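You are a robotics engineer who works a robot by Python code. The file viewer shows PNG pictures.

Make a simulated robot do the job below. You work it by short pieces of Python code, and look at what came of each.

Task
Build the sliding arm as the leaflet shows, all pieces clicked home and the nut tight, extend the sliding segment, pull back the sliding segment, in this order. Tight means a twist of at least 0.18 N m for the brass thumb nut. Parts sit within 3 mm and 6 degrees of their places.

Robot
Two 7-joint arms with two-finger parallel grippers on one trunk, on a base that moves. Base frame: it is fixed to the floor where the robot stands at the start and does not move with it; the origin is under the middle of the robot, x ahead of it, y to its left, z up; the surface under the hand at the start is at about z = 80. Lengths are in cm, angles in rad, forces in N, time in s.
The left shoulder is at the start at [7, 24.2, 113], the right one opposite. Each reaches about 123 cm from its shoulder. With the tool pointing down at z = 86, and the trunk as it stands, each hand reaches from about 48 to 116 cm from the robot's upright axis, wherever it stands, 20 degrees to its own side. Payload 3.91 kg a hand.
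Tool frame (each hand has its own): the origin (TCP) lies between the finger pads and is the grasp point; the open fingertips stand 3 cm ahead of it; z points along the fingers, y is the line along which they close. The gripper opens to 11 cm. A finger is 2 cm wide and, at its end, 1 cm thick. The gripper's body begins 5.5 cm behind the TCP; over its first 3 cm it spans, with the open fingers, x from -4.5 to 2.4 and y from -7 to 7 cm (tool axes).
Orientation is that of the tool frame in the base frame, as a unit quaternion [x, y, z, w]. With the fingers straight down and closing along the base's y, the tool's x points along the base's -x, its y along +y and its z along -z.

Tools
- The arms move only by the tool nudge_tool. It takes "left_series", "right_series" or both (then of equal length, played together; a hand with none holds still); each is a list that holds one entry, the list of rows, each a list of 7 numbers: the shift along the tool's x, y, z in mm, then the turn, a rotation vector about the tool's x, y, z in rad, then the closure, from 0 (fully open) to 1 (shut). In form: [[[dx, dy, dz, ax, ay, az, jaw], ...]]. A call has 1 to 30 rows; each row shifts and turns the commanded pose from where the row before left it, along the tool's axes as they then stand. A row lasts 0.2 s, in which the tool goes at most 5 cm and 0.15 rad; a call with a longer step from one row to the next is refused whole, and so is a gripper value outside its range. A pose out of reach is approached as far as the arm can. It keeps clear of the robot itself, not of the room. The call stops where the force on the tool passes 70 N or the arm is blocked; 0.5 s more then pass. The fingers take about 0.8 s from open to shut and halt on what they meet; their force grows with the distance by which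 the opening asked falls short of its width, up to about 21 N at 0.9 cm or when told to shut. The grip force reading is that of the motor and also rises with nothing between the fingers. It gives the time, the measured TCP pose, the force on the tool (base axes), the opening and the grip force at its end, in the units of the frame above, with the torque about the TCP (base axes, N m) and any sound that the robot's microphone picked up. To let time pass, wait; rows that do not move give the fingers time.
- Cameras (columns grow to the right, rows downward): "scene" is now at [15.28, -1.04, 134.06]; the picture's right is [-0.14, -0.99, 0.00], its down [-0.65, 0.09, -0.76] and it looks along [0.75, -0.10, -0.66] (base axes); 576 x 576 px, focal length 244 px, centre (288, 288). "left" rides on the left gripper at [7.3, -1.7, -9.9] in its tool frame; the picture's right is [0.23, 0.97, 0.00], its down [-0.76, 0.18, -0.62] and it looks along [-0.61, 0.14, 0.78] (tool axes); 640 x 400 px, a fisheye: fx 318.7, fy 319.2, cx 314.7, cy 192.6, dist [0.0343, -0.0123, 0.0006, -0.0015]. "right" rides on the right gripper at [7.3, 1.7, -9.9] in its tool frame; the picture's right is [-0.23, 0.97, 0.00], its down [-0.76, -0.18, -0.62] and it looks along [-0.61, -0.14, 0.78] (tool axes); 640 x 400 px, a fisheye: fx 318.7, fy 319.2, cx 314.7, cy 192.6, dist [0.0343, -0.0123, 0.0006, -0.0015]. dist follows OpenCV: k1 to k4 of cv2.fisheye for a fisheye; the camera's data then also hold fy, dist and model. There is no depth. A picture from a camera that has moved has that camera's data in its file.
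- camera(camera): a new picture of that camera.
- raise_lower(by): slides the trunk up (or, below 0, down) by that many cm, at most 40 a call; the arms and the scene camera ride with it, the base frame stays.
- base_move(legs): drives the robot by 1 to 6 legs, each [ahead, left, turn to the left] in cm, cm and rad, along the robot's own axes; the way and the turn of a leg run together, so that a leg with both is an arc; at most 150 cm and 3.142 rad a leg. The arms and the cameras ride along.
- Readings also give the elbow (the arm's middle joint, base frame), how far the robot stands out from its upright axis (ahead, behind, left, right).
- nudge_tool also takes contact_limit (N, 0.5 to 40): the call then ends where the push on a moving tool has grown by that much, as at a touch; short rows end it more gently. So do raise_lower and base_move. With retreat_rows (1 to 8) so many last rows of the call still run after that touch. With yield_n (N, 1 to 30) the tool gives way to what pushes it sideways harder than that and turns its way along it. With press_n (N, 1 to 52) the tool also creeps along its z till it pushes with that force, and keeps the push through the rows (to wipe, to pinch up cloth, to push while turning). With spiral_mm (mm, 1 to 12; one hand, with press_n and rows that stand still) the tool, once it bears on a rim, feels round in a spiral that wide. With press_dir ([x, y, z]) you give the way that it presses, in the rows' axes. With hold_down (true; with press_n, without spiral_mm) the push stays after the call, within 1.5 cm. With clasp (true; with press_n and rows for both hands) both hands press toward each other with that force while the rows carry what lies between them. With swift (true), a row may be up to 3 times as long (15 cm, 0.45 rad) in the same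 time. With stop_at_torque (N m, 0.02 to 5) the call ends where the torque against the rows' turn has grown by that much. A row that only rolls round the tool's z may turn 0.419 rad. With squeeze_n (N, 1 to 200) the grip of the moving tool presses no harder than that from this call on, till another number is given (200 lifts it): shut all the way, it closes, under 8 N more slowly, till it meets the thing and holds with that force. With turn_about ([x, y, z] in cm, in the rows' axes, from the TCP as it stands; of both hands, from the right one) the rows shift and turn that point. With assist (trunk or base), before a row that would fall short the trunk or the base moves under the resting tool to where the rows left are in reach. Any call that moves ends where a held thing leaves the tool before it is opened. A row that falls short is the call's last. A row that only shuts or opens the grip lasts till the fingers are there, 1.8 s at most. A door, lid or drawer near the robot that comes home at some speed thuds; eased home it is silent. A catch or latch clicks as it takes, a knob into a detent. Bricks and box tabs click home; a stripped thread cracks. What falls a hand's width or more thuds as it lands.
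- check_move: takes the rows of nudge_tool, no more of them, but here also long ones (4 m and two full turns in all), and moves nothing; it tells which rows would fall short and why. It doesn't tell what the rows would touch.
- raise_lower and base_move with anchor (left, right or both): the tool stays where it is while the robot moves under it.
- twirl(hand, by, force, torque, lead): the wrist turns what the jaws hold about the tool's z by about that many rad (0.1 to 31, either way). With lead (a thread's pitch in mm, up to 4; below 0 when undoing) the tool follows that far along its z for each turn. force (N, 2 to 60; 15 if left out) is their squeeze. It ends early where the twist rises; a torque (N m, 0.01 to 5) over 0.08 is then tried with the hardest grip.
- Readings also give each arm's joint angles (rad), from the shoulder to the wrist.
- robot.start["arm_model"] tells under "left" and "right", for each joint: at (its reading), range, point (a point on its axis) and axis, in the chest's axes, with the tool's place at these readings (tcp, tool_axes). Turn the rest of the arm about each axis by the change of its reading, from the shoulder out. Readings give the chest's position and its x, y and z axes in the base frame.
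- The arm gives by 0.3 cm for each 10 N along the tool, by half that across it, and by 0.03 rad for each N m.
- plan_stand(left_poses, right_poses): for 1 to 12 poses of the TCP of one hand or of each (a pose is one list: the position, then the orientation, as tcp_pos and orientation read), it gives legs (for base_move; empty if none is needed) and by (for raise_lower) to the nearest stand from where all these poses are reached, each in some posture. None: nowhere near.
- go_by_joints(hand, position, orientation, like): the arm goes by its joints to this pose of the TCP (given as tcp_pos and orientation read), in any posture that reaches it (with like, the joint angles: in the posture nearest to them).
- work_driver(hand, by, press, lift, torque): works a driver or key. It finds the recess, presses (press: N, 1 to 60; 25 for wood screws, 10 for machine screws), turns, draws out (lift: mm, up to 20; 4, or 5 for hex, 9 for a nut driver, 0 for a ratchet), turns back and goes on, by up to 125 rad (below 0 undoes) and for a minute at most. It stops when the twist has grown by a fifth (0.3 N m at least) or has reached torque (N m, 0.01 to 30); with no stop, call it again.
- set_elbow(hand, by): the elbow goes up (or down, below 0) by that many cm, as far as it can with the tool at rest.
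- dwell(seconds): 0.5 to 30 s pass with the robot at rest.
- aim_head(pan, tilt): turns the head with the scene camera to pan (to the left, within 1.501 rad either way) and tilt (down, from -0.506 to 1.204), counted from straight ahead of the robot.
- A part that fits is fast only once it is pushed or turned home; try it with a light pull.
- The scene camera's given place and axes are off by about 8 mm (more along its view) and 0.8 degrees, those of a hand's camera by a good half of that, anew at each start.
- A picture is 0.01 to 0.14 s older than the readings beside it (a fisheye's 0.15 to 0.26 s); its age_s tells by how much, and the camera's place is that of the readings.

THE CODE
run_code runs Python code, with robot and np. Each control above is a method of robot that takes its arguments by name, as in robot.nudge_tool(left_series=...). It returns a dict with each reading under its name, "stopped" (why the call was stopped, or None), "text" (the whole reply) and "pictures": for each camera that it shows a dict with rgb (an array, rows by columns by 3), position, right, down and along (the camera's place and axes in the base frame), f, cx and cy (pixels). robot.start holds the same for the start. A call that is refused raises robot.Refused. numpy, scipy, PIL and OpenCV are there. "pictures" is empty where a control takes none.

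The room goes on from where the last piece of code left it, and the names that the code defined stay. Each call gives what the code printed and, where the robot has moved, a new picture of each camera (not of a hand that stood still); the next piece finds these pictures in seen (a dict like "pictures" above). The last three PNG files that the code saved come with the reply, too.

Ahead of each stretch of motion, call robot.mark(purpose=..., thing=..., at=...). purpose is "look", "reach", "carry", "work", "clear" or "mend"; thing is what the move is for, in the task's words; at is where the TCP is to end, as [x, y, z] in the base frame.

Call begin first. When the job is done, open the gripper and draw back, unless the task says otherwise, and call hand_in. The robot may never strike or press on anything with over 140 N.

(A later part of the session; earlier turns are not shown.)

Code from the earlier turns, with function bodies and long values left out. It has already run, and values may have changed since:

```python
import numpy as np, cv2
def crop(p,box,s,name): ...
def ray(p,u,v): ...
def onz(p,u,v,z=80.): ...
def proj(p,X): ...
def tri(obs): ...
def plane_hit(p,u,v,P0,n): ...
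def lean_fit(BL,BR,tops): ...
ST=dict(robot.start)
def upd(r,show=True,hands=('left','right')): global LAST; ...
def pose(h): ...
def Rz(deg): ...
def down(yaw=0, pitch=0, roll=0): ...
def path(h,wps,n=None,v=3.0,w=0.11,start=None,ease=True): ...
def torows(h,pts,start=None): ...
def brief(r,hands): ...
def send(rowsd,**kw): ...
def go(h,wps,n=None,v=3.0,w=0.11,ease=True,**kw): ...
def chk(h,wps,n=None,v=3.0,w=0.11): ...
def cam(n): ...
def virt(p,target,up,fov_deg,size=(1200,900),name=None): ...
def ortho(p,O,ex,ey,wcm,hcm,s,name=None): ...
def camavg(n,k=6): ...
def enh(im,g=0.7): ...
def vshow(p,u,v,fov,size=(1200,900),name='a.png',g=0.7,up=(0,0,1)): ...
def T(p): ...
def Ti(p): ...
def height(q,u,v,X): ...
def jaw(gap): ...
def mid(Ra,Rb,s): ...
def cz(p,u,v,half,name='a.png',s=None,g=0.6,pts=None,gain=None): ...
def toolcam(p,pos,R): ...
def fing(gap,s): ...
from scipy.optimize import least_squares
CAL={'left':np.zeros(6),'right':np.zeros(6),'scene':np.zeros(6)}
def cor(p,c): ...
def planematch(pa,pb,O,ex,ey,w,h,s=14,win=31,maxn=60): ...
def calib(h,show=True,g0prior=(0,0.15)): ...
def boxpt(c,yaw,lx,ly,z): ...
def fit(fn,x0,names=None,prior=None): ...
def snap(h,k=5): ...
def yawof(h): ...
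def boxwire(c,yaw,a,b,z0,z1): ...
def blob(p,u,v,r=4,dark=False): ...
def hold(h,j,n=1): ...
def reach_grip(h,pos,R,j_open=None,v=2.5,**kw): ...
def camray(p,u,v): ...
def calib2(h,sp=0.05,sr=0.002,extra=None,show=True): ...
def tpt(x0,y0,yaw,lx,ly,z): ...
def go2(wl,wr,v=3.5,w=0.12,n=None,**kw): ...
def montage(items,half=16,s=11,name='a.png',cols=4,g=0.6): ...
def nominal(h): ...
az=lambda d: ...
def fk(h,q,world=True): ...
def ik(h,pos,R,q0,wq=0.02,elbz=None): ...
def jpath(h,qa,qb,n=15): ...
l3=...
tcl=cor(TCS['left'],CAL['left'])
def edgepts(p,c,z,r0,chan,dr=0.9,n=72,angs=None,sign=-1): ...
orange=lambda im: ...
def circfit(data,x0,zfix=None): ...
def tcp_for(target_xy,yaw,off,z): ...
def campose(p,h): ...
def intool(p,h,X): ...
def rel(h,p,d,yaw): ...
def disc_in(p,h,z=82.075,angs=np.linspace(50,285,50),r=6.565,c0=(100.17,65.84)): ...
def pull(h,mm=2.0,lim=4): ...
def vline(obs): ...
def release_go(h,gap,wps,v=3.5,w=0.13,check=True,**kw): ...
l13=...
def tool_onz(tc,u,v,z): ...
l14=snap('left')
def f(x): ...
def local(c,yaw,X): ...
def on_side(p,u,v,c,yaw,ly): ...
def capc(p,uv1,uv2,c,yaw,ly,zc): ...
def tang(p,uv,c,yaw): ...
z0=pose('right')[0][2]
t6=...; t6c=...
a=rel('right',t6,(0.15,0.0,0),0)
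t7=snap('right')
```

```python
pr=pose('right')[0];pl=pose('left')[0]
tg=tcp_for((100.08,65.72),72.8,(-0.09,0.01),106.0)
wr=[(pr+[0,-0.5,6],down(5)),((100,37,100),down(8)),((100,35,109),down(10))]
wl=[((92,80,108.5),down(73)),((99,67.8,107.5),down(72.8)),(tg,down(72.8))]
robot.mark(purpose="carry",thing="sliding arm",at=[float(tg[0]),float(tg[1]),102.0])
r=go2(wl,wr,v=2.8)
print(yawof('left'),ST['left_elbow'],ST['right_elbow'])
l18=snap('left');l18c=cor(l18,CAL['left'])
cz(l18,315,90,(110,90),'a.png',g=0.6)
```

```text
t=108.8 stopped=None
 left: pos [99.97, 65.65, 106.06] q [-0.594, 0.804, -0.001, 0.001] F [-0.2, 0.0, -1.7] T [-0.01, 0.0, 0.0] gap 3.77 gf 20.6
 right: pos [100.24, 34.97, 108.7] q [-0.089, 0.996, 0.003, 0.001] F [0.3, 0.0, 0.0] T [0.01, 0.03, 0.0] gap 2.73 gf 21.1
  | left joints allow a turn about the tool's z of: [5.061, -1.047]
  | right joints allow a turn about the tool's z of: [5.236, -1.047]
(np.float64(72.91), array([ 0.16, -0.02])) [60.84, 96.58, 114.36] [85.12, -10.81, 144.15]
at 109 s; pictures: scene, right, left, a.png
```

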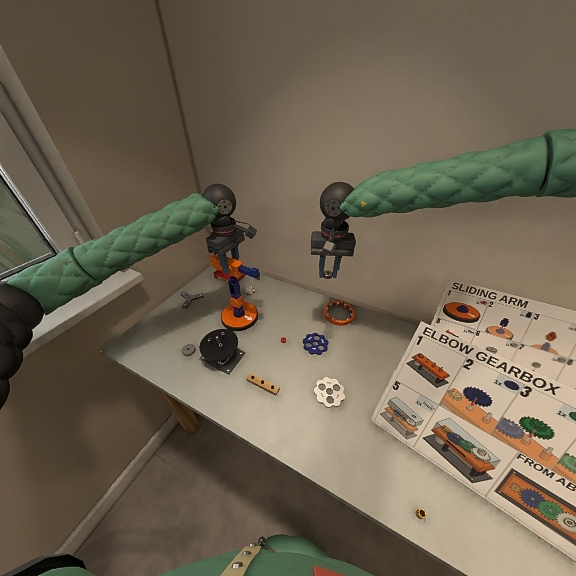

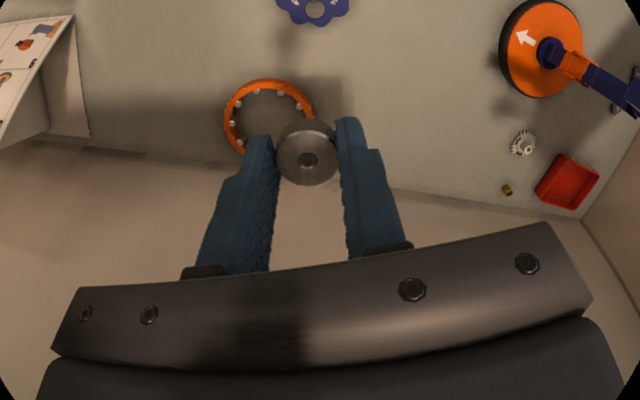

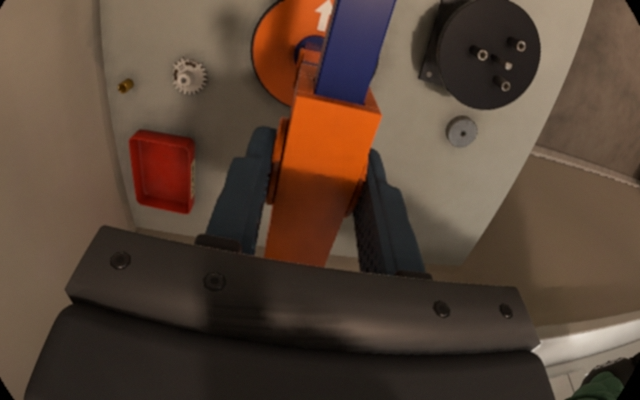

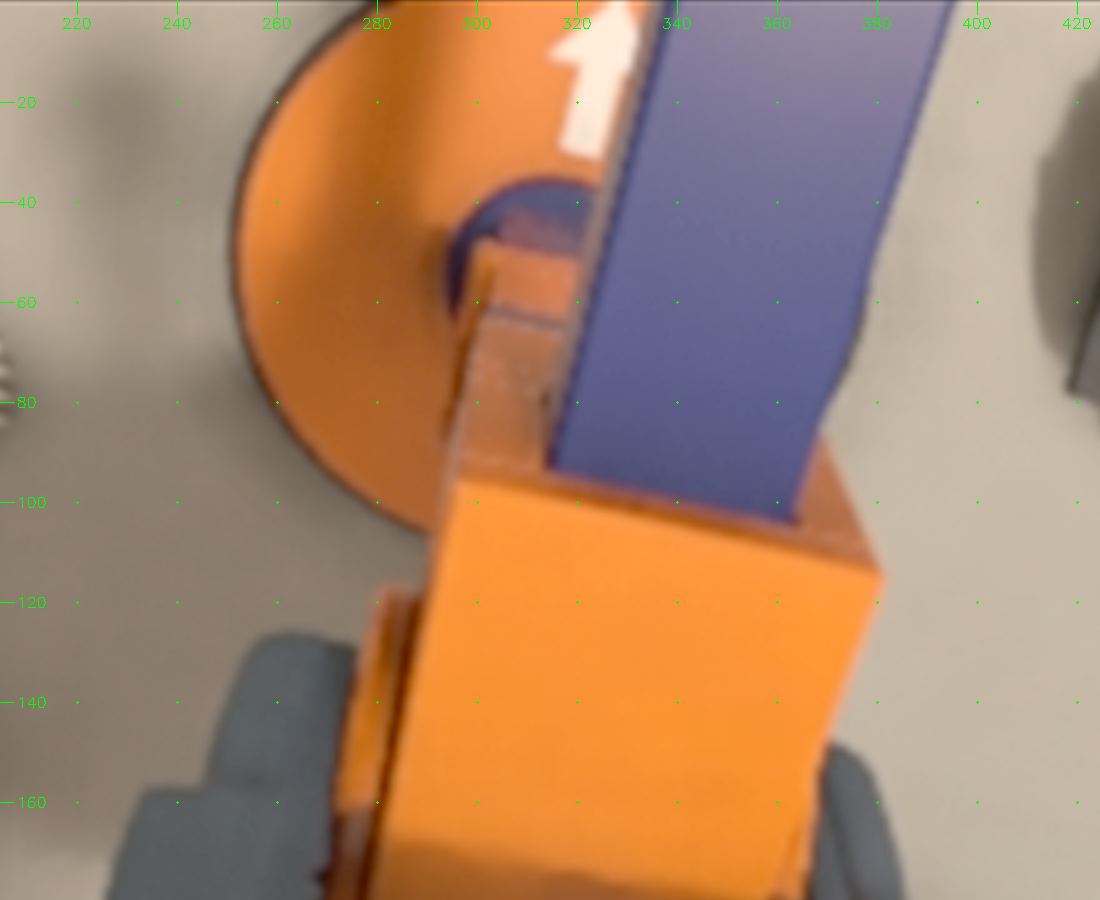

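```python
e_=edgepts(l18c,(100.1,65.7),82.075,6.555,orange,dr=0.6,angs=np.linspace(-62,48,40))
X=np.array([onz(l18c,u,v,82.075) for u,v in e_])
s=least_squares(lambda x:np.hypot(X[:,0]-x[0],X[:,1]-x[1])-6.56,[100.1,65.7],loss='soft_l1',f_scale=0.02);print(s.x,np.median(np.abs(s.fun)))
print('axis at peg height',intool(l18,'left',[*s.x,99.3]),campose(l18,'left')[0])
cz(l18,312,55,24,'a.png',g=0.7,pts=[proj(l18c,w) for w in boxwire(s.x,-107.2,2.8,2.4,82.95,90.85)[:2]])
for uv,z in [((304,61.3),90.85),((304.5,41.5),82.95)]: print(intool(l18,'left',onz(l18c,*uv,z)))
print('wL',onz(l18c,462.5,133,81.3))
```

```text
[100.1   65.69] 0.021268441054241194
axis at peg height [-0.25 -0.16  6.61] [ 99.85  65.52 105.91]
[ 1.06 -1.14 15.06]
[ 1.02 -1.37 22.96]
wL [81.72 76.26 81.3 ]
at 109 s; pictures: a.png
```

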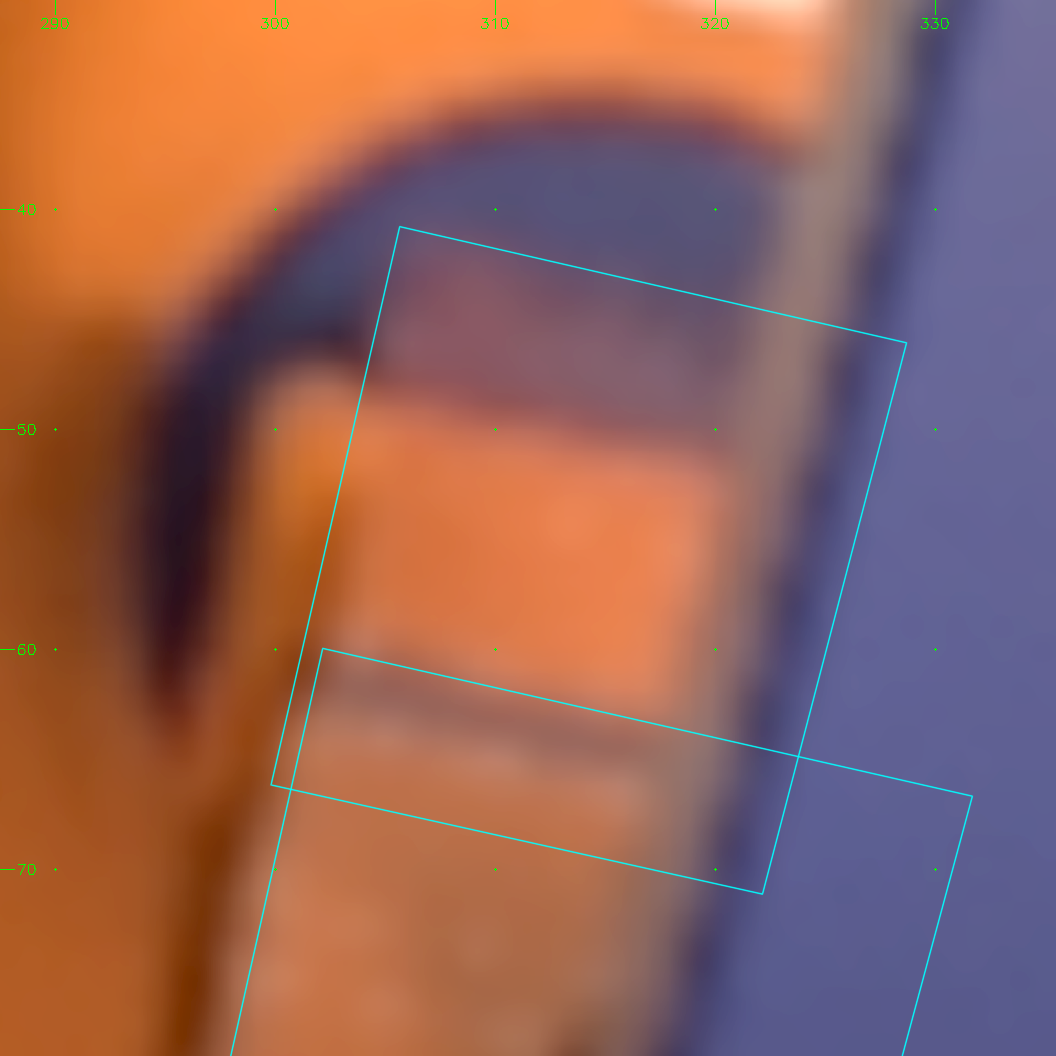

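```python
a=rel('left',l18,(-0.18,-0.17,0),0);a[2]=pose('left')[0][2]
robot.mark(purpose="work",thing="sliding arm",at=[float(a[0]),float(a[1]),102.1])
r=go('left',[(a-[0,0,1.9],down(72.9))],n=2)
z0=pose('left')[0][2]
r=send({'left':hold('left',1.0,4)},press_n=20,spiral_mm=2.5)
print('sunk',z0-pose('left')[0][2],yawof('left'))
l19=snap('left');t8=snap('right');s7=snap('scene',4)
cz(t8,580,70,(60,65),'a.png');cz(s7,240,290,45,'b.png')
```

```text
t=109.8 stopped=None
 left: pos [100.26, 65.73, 103.91] q [-0.594, 0.804, -0.001, 0.001] F [-0.1, -0.2, -0.5] T [-0.02, -0.03, -0.02] gap 3.77 gf 21.3
  | left joints allow a turn about the tool's z of: [5.061, -1.047]
t=113.2 stopped=stopped in row 4 (left hand): it sank and bears again, or is held from two sides; the commanded pose is now the measured one
 left: pos [100.21, 65.72, 102.2] q [-0.594, 0.804, 0.002, -0.003] F [-2.1, 0.2, -0.4] T [0.04, -0.06, 0.02] gap 3.77 gf 21.5
  | left joints allow a turn about the tool's z of: [5.061, -1.047]
  | the left tool went since the first touch: [0.02, -0.01, -0.08]
  | heard: snap
  | stopped in row 4 (left hand): it sank and bears again, or is held from two sides; the commanded pose is now the measured one
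sunk 1.7099999999999937 (np.float64(72.91), array([-0.41, -0.02]))
at 113 s; pictures: scene, left, a.png, b.png
```

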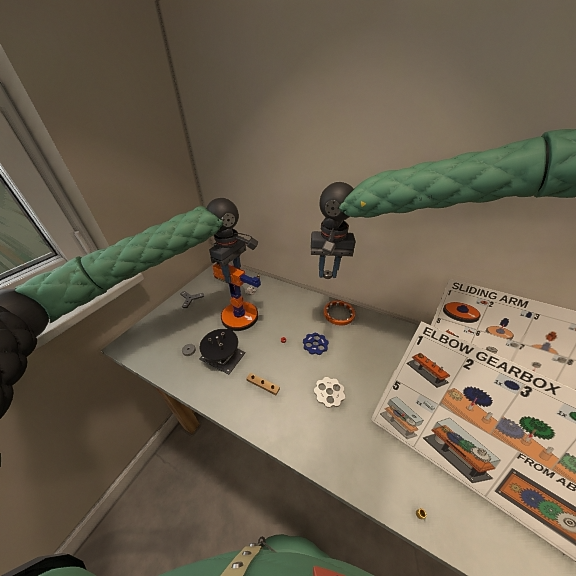

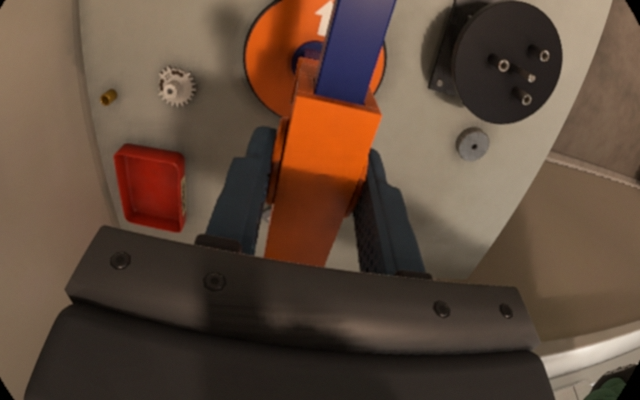

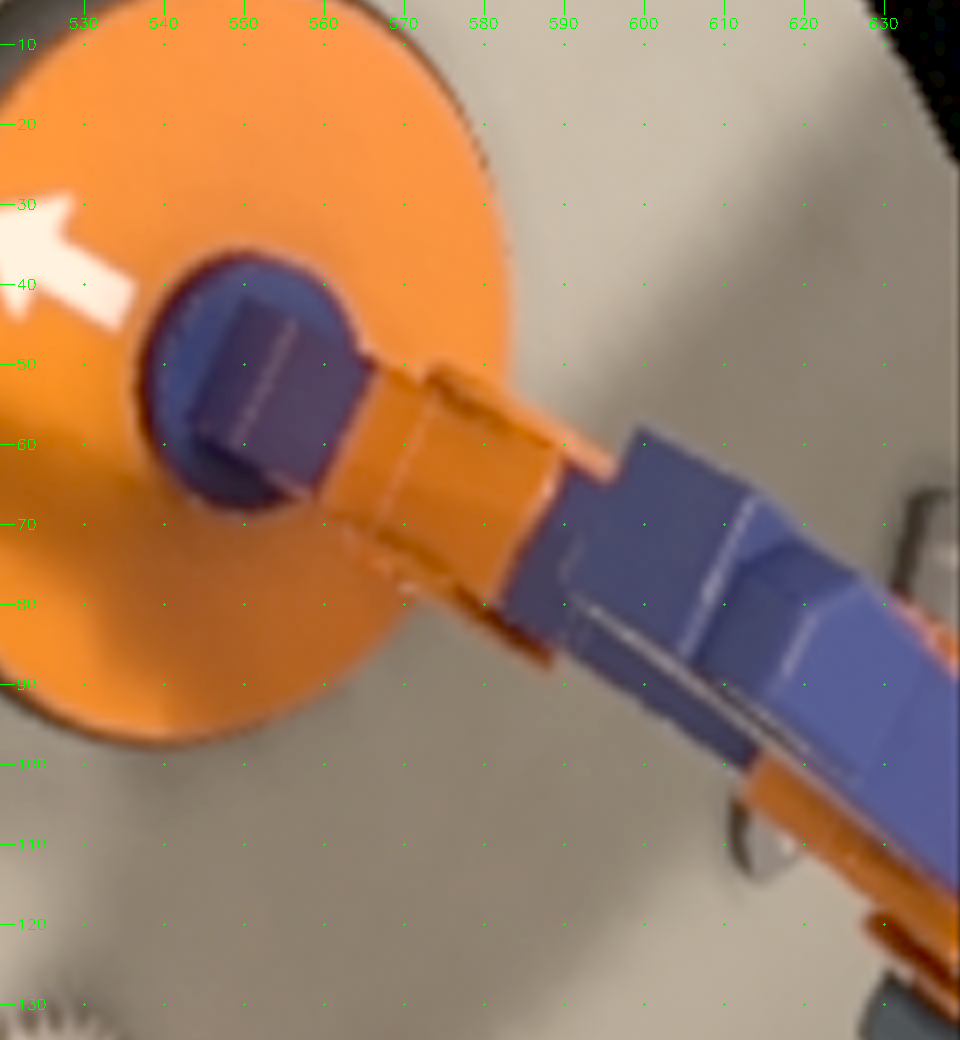

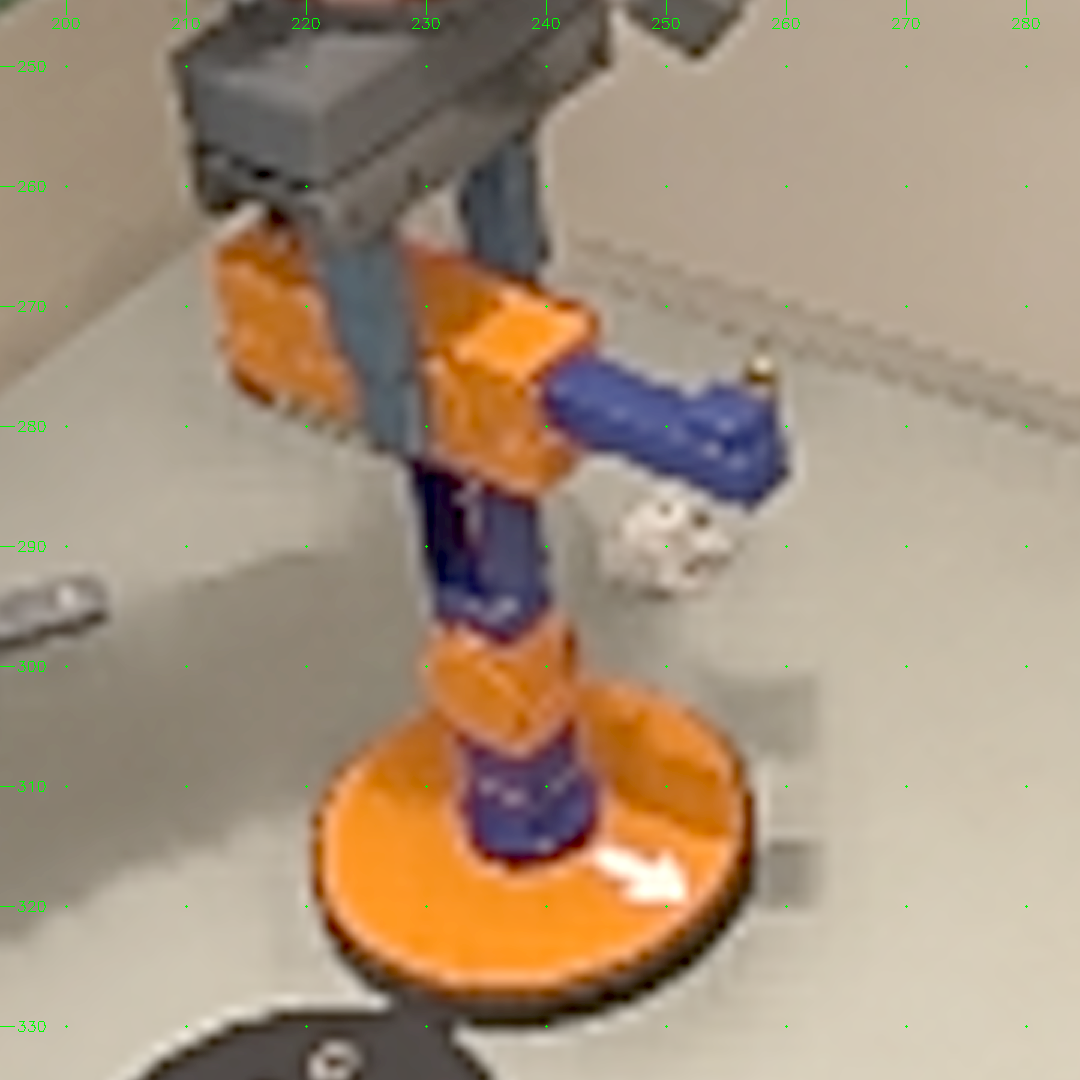

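```python
r=pull('left')
l13c=cor(l13,CAL['left']);l14c=cor(l14,CAL['left']);l3c=cor(l3,CAL['left'])
for p,uv in [(l14c,(473,138)),(l13c,(451,116)),(l3c,(277,62)),(l3c,(193,41)),(l3c,(263,119))]: print('plate',onz(p,*uv,80.4))
print('pin3',tri([(l3c,229.3,100.6),(l13c,569,141)]),'disc edge',onz(l13c,540,163,87.3),onz(l3c,262,95,87.3))
c_=np.array([81.7,76.3,81.3]);print('wL radius',np.linalg.norm(onz(l3c,298.3,82,81.3)-onz(l3c,329.5,82,81.3))/2)
```

```text
t=114.3 stopped=None
 left: pos [100.19, 65.76, 102.21] q [-0.595, 0.804, 0.002, -0.002] F [-2.6, -2.2, -4.7] T [-0.05, -0.11, 0.03] gap 3.77 gf 21.1
  | left joints allow a turn about the tool's z of: [5.061, -1.047]
rose 0.01
plate [88.21 69.02 80.4 ]
plate [88.13 69.17 80.4 ]
plate [79.55 71.24 80.4 ]
plate [76.91 59.81 80.4 ]
plate [88.1  69.51 80.4 ]
pin3 (array([81.89, 66.91, 89.04]), [array([0.4, 0.2]), array([ 0.4, -0.5])]) disc edge [82.51 69.97 87.3 ] [81.68 70.33 87.3 ]
wL radius 2.0538708271623918
at 114 s; pictures: scene
```

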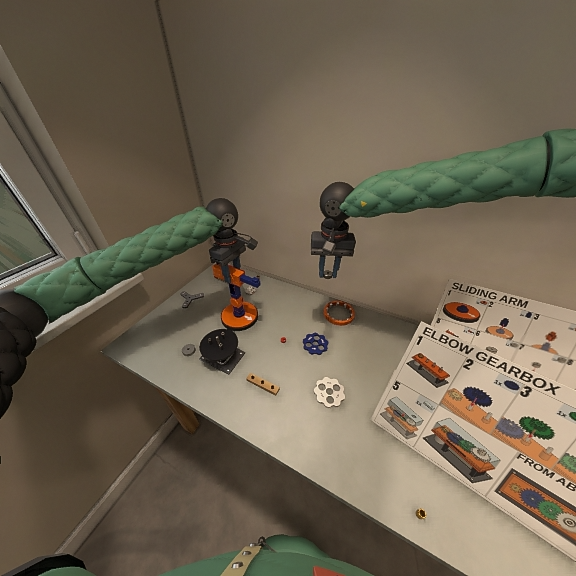

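```python
p0=pose('left')[0]
robot.mark(purpose="reach",thing="large steel weight",at=[81.7,76.3,83.4])
wps=[(p0+[0,0,7],down(73)),((90,73,108.5),down(60)),((82.5,76,99),down(45)),((81.7,76.3,91),down(40),jaw(5.8))]
r=release_go('left',5.6,wps,v=3.2)
if r:
    print(yawof('left'),ST['left_elbow'],T(ST['left_elbow']),ST['left_joint angles'])
```

```text
t=118.5 stopped=None
 left: pos [81.72, 76.3, 91.2] q [-0.341, 0.94, -0.001, 0.002] F [-0.4, -0.3, -0.1] T [0.02, 0.0, -0.01] gap 5.75 gf 0.0
  | left joints allow a turn about the tool's z of: [4.363, -1.571]
(np.float64(39.88), array([ 0.25, -0.03])) [40.88, 106.23, 115.85] [ 17.31 112.5  115.85] [0.958, 1.197, -1.211, 2.1, 1.269, -1.485, 1.422]
at 119 s; pictures: scene, left
```

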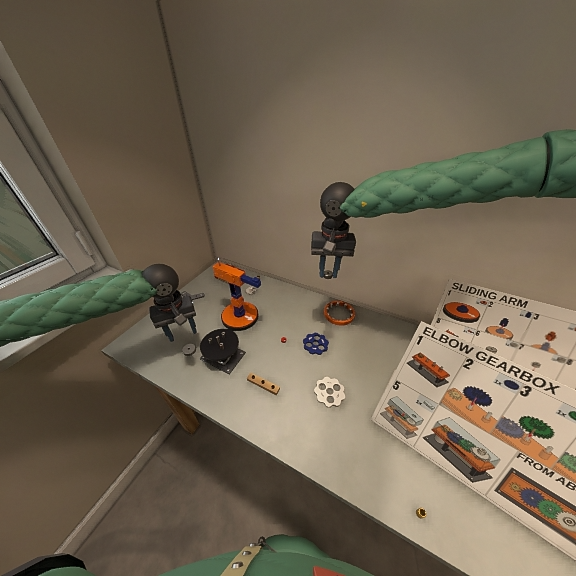

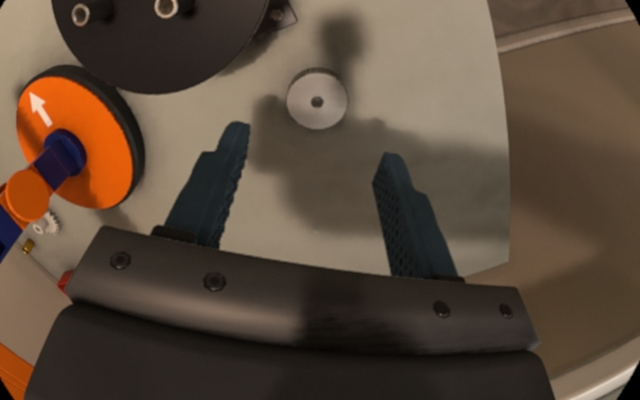

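```python
l20=snap('left');l20c=cor(l20,CAL['left']);cz(l20,317,99,38,'a.png',g=0.7)
u,v=blob(l20,317,102,8,dark=True);print(u,v)
for zt in(81.1,81.3): c_=onz(l20c,u,v,zt);print(c_,intool(l20,'left',c_))
print(campose(l20,'left')[0],pose('left')[0])
```

```text
316.7405379176487 102.30396506308055
[81.67 76.49 81.1 ] [-0.17  0.17 10.03]
[81.62 76.43 81.3 ] [-0.09  0.15  9.83]
[81.62 76.27 91.13] [81.72 76.3  91.2 ]
at 119 s; pictures: a.png
```

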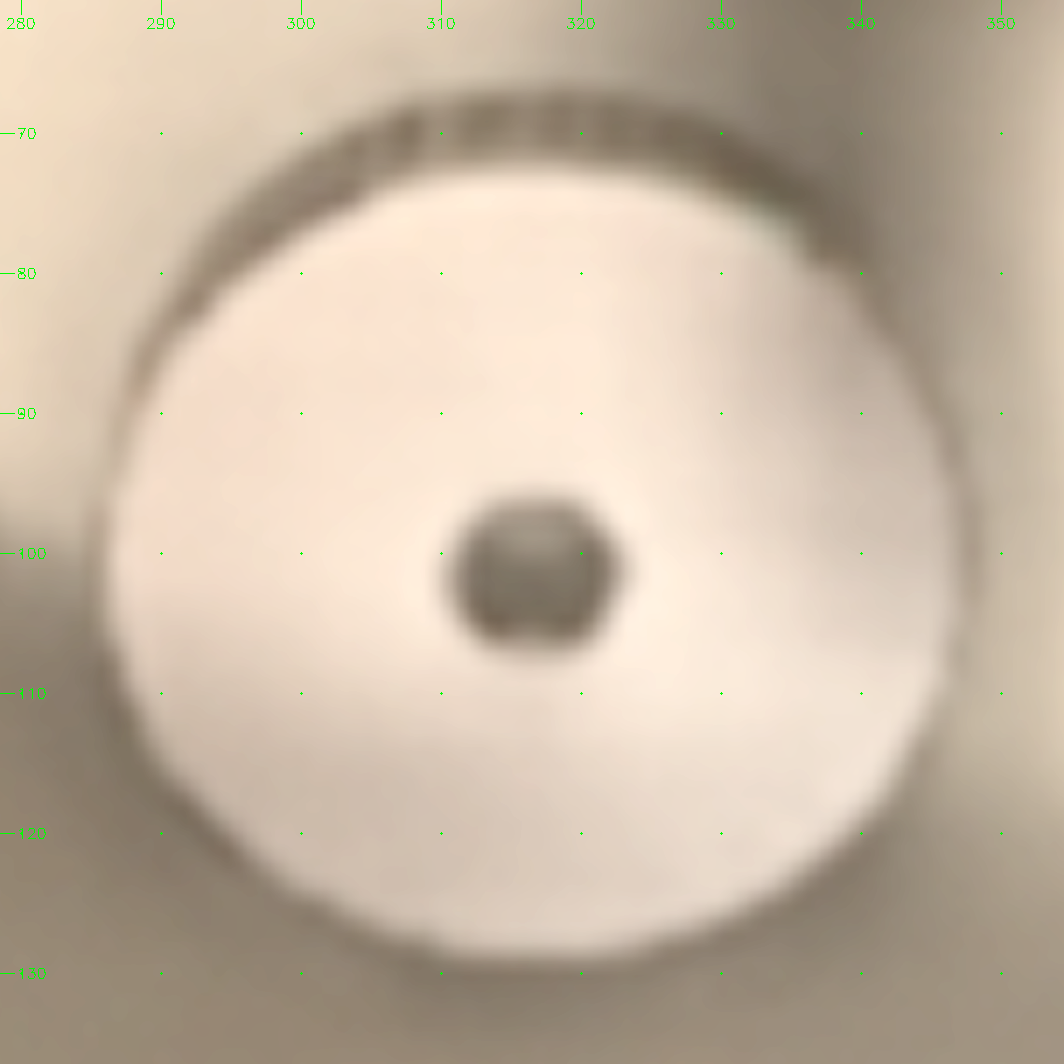

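```python
a=rel('left',l20,(-0.13,0.16,0),0);a[2]=83.42
r=reach_grip('left',a,down(40),v=2.2)
print(yawof('left'),ST['left_elbow'],T(ST['left_elbow']))
l21=snap('left');cz(l21,316,153,52,'a.png',g=0.7);print(campose(l21,'left')[0])
```

```text
t=121.0 stopped=None
 left: pos [81.77, 76.5, 83.37] q [-0.341, 0.94, 0.001, -0.003] F [0.4, -0.2, -0.5] T [0.03, -0.05, 0.03] gap 4.13 gf 21.1
  | left joints allow a turn about the tool's z of: [4.363, -1.571]
(np.float64(39.88), array([-0.36, -0.01])) [41.88, 105.25, 113.21] [ 18.5  111.76 113.21]
[81.75 76.47 83.32]
at 121 s; pictures: scene, left, a.png
```

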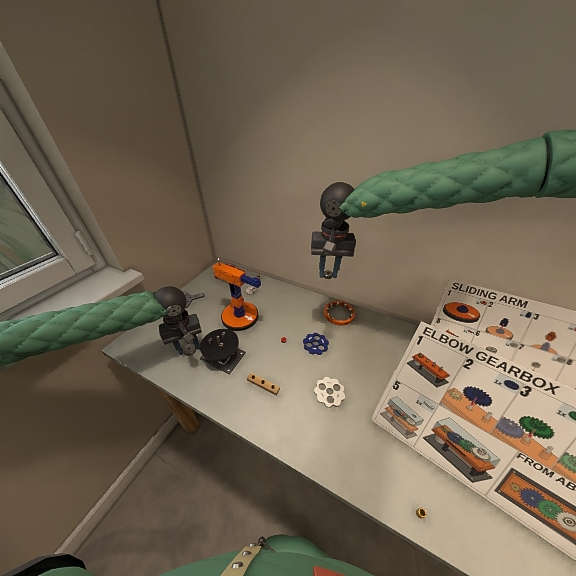

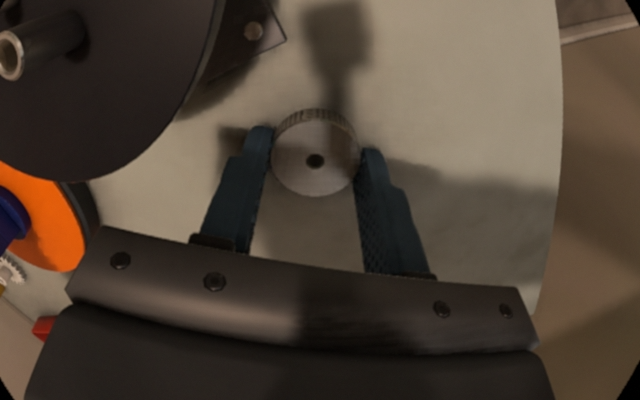

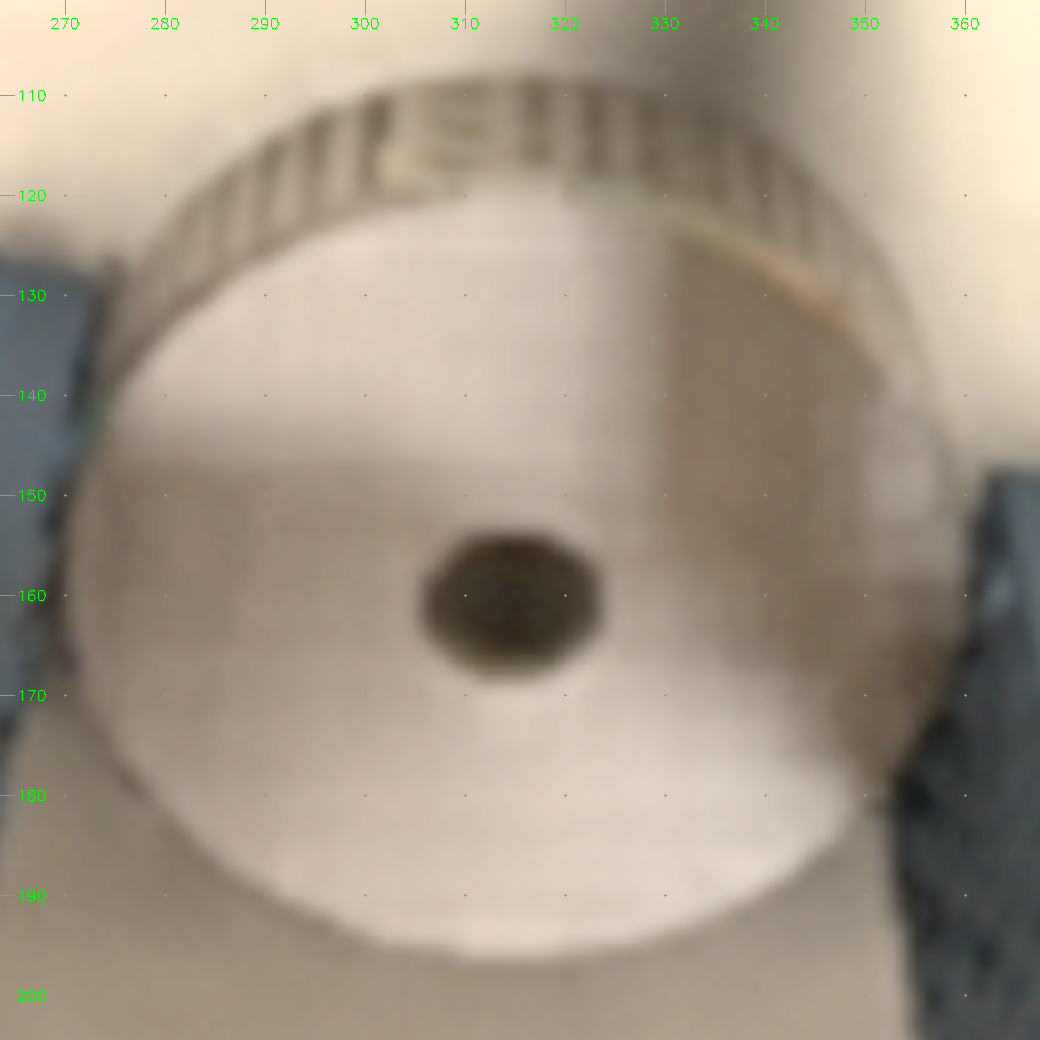

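```python
for zt in(2.0,2.2):
    c_=tool_onz(tcl,314.7,161.2,zt);print(c_,[round(np.linalg.norm(tool_onz(tcl,u,v,zt)-c_),2) for u,v in[(270,158),(360,158),(315,196.7),(315,118)]],np.linalg.norm((tool_onz(tcl,315,107.8,3.27)-c_)[:2]).round(2))
STUD=boxpt((100.1,65.7),-107.1,-5.42,0,105.1);print(STUD)
p0=pose('left')[0]
tg=tcp_for(STUD,40,(0,0),113.8)
wps=[(p0+[0,0.5,8],down(40)),((85,76,105),down(40)),((95,73,114),down(40)),(tg,down(40))]
robot.mark(purpose="carry",thing="large steel weight",at=[float(tg[0]),float(tg[1]),105.4])
r=go('left',wps,v=3.3);print(yawof('left'),ST['left_elbow'])
l22=snap('left');l22c=cor(l22,CAL['left'])
cz(l22,*proj(l22c,STUD-[0,0,1.5]),40,'a.png',g=0.7,pts=[[proj(l22c,STUD)],[proj(l22c,STUD-[0,0,3])]])
```

```text
[ 0.25 -0.03  2.  ] [np.float64(2.01), np.float64(2.03), np.float64(2.05), np.float64(2.13)] 2.04
[0.13 0.   2.2 ] [np.float64(2.04), np.float64(2.07), np.float64(2.08), np.float64(2.16)] 2.17
[101.69  70.88 105.1 ]
t=124.4 stopped=None
 left: pos [101.52, 71.02, 113.93] q [-0.347, 0.938, 0.0, 0.002] F [0.5, 0.2, -0.6] T [0.02, 0.01, 0.03] gap 4.13 gf 20.3
  | left joints allow a turn about the tool's z of: [4.363, -1.571]
(np.float64(40.6), array([0.21, 0.08])) [60.16, 98.42, 122.34]
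at 124 s; pictures: scene, left, a.png
```

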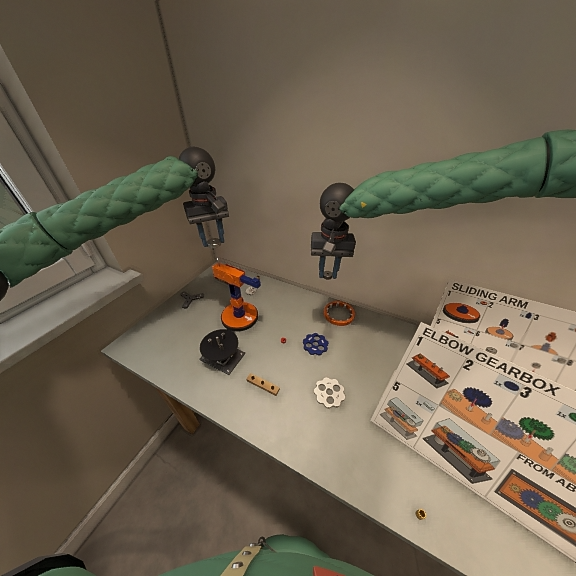

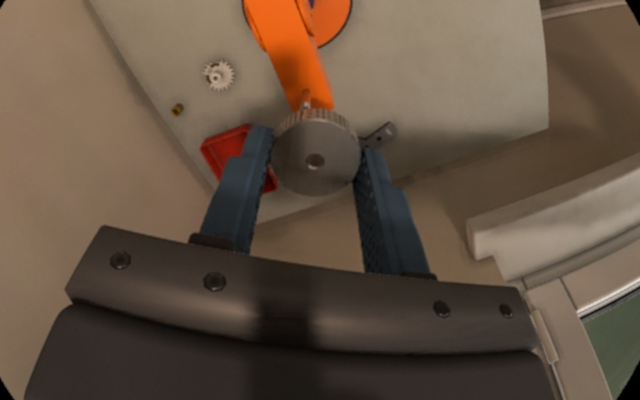

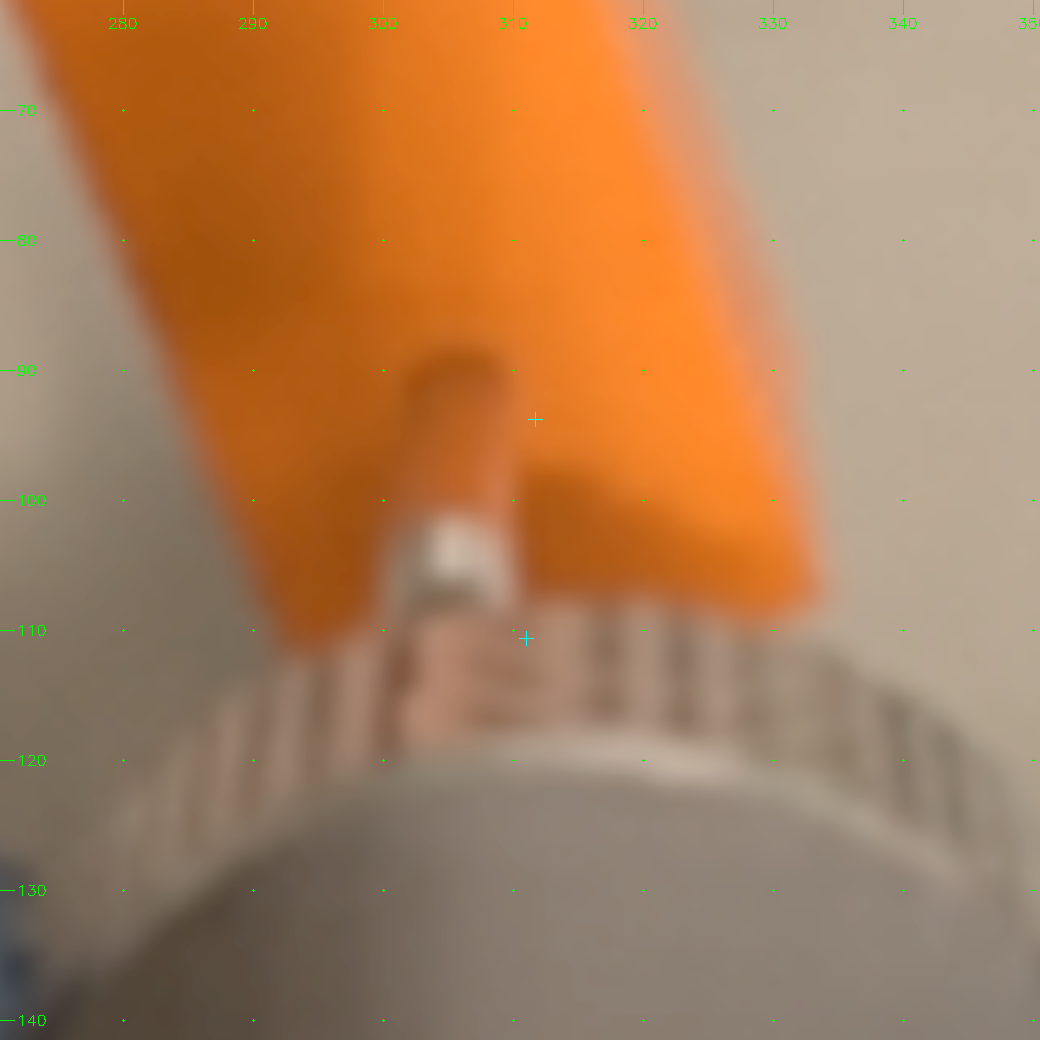

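```python
print(campose(l22,'left')[0],pose('left')[0],campose(l19,'left')[0])
ZS=campose(l19,'left')[0][2]-0.03;print('sleeve top',ZS)
F=onz(l22c,305.5,92.3,ZS);print(F,intool(l22,'left',F),intool(l22,'left',F+[0,0,3]),proj(l22c,F+[0,0,3]),proj(l22c,F+[0,0,2.7]))
for uv in[(280,80),(292,111),(321.5,64),(334,105)]: X=onz(l22c,*uv,ZS);print(local((100.1,65.7),-107.1,X))
print(local((100.1,65.7),-107.1,F))
print(blob(l22,315,161,10),blob(l21,315,161,12,dark=True))
```

```text
[101.35  70.85 113.74] [101.52  71.02 113.93] [100.15  65.6  102.  ]
sleeve top 101.97188581311357
[102.01  70.57 101.97] [-0.28 -0.63 11.77] [-0.29 -0.63  8.77] [303.97 108.88] [304.14 107.03]
[ -3.72   1.77 101.97]
[ -6.27   1.85 101.97]
[ -3.59  -1.36 101.97]
[ -6.83  -1.23 101.97]
[ -5.21   0.4  101.97]
(np.float64(311.5241581259151), np.float64(167.03709126403123)) (np.float64(314.7011701170117), np.float64(160.4952495249525))
at 124 s; pictures: none, as the robot has not moved
```

```python
a=rel('left',l22,(-0.43,-0.63,0),0);a[2]=pose('left')[0][2]
r=go('left',[(a-[0,0,4.8],down(40.3))],n=4)
l23=snap('left');l23c=cor(l23,CAL['left'])
print(campose(l23,'left')[0],intool(l23,'left',F+[0,0,3]))
cz(l23,300,90,(75,75),'a.png',g=0.7,pts=[[proj(l23c,F)]]+[proj(l23c,w) for w in boxwire(boxpt(F,-107.1,3.8,0,0),-107.1,11.2,3.0,ZS-4.05,ZS)[1:2]])
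```

```text
t=125.9 stopped=None
 left: pos [102.34, 70.81, 108.99] q [-0.342, 0.94, -0.001, 0.002] F [0.0, -1.0, -1.6] T [0.0, 0.01, -0.02] gap 4.13 gf 20.7
  | left joints allow a turn about the tool's z of: [4.363, -1.571]
[102.24  70.62 108.91] [0.22 0.12 3.94]
at 126 s; pictures: scene, left, a.png
```

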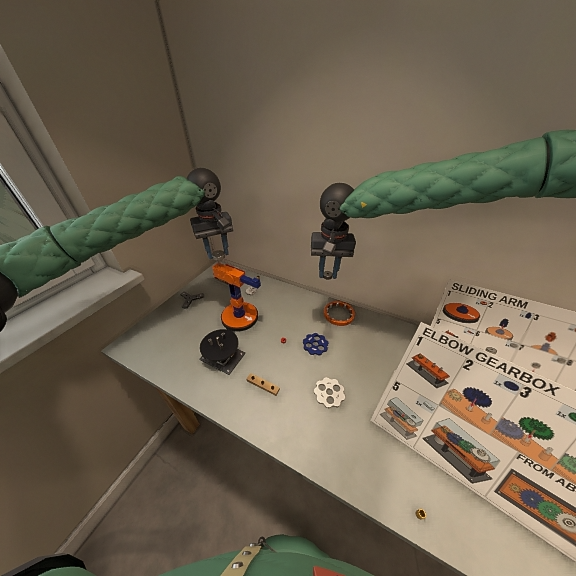

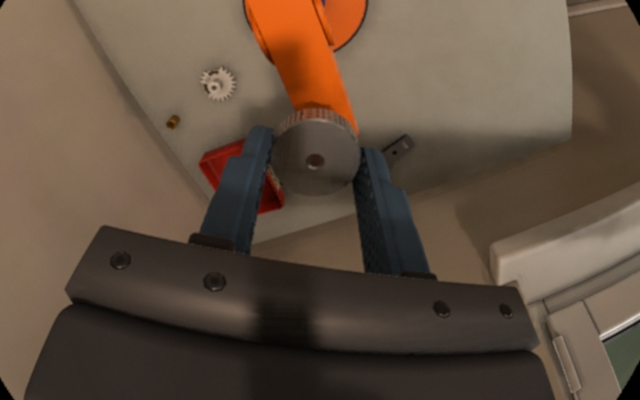

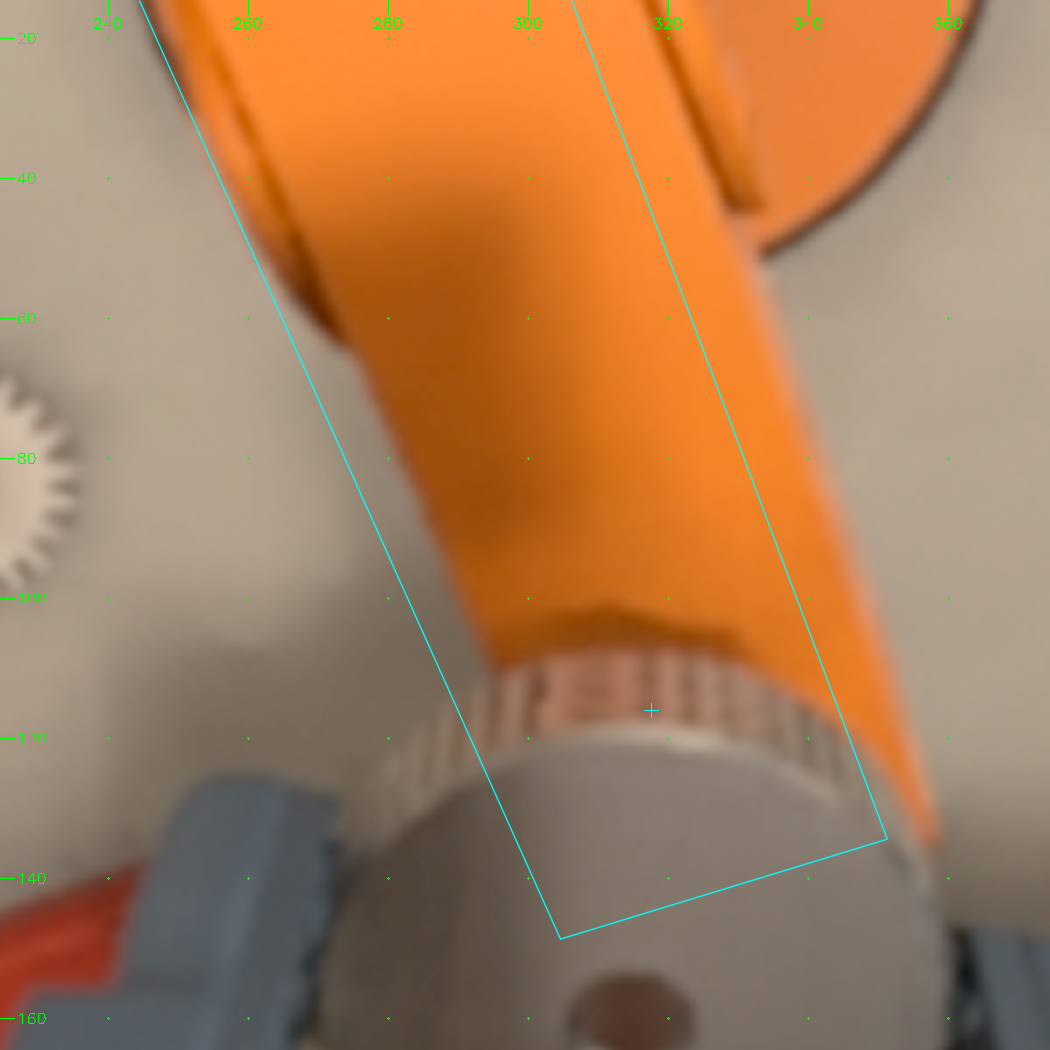

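```python
r=robot.dwell(seconds=0.5);upd(r,False);brief(r,['left'])
l24=snap('left');l24c=cor(l24,CAL['left']);print(campose(l24,'left')[0],l24['age_s'])
cz(l24,300,90,(75,75),'a.png',g=0.7,pts=[[proj(l24c,STUD-[0,0,3.1])]]+[proj(l24c,w) for w in boxwire(boxpt(STUD,-107.1,3.8,0,0),-107.1,11.2,3.0,ZS-4.05,ZS)[1:2]])
print(np.abs(l24['rgb'].astype(int)-l23['rgb']).mean())
for p in(l23,l24): print(blob(p,215,86,5,dark=True),blob(p,174,121,6,dark=True))
```

```text
t=126.4 stopped=None
 left: pos [102.35, 70.81, 108.98] q [-0.342, 0.94, -0.001, 0.002] F [0.2, -0.1, -0.8] T [0.04, 0.01, -0.02] gap 4.13 gf 21.1
[102.26  70.63 108.9 ] 0.216
1.4904088541666667
(np.float64(212.03199404761904), np.float64(88.578125)) (np.float64(170.36641221374046), np.float64(124.1192748091603))
(np.float64(212.24736415247364), np.float64(88.21776155717761)) (np.float64(170.47521716913644), np.float64(124.01430761369443))
at 126 s; pictures: scene, a.png
```

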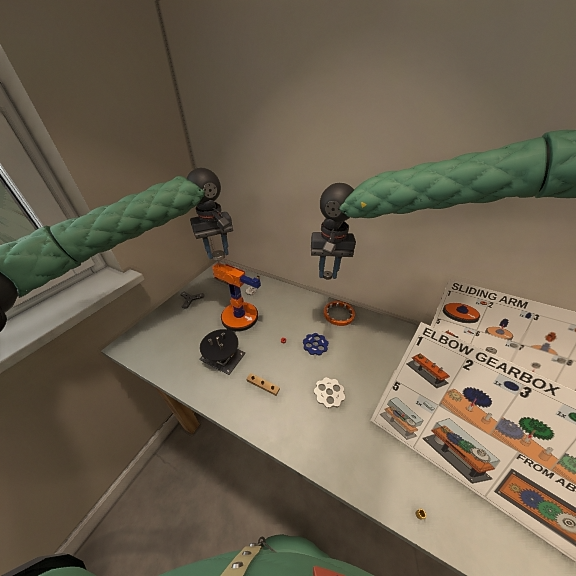

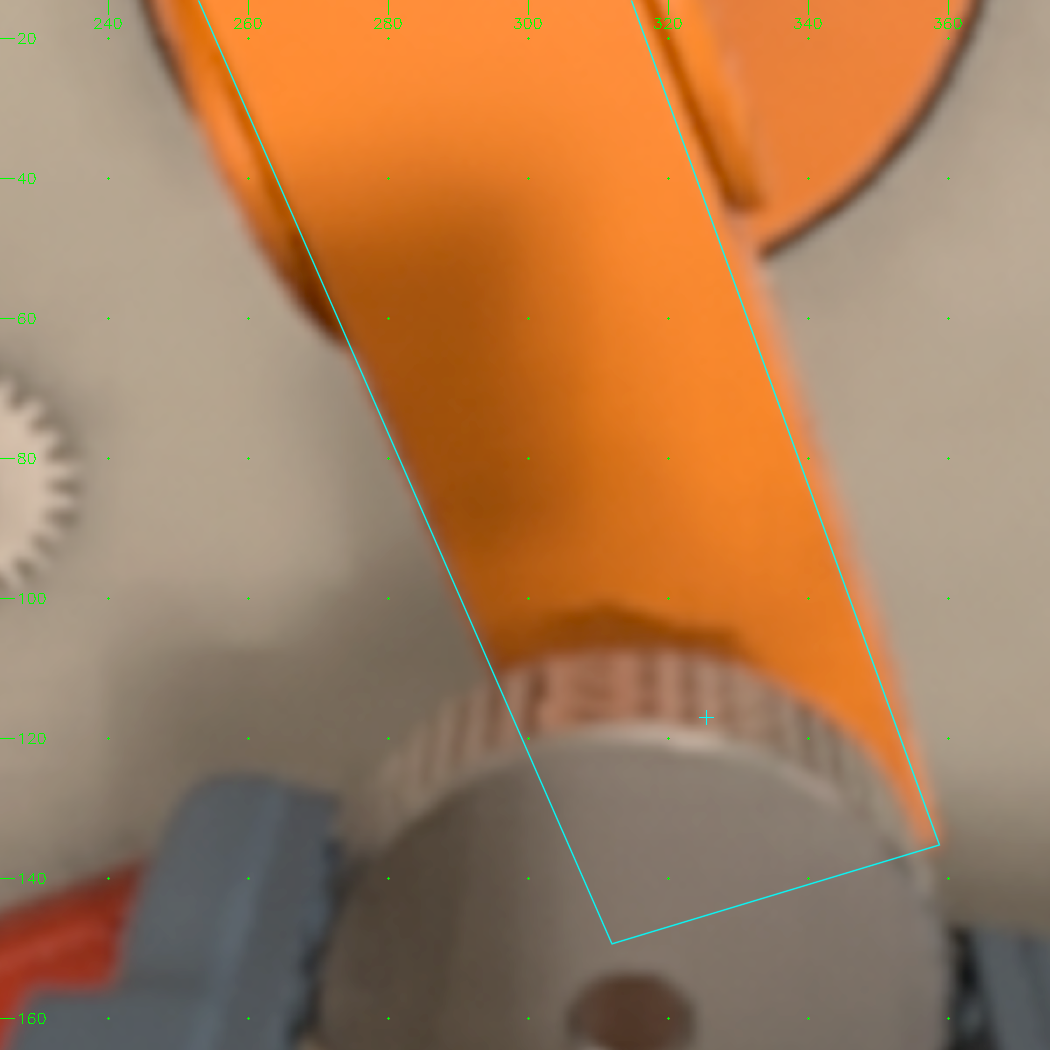

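```python
dt=intool(l24,'left',STUD);print(dt)
a=rel('left',l24,(dt[0]-0.15,dt[1]-0.0,0),0);a[2]=pose('left')[0][2]
rows=torows('left',[(a-[0,0,0.2],down(40),1.0)])+hold('left',1.0,2)
r=send({'left':rows})
l25=snap('left');print('stud in tool',intool(l25,'left',STUD))
l25c=cor(l25,CAL['left'])
cz(l25,300,90,(75,75),'a.png',g=0.7,pts=[proj(l25c,w) for w in boxwire(boxpt(STUD,-107.1,3.8,0,0),-107.1,11.2,3.0,ZS-4.05,ZS)[1:2]])
```

```text
[0.28 0.57 3.8 ]
t=127.2 stopped=None
 left: pos [101.73, 70.98, 108.83] q [-0.342, 0.94, 0.0, -0.003] F [0.0, 0.2, -1.3] T [0.01, -0.01, 0.03] gap 4.13 gf 20.8
  | left joints allow a turn about the tool's z of: [4.363, -1.571]
stud in tool [-0.01 -0.11  3.61]
at 127 s; pictures: scene, left, a.png
```

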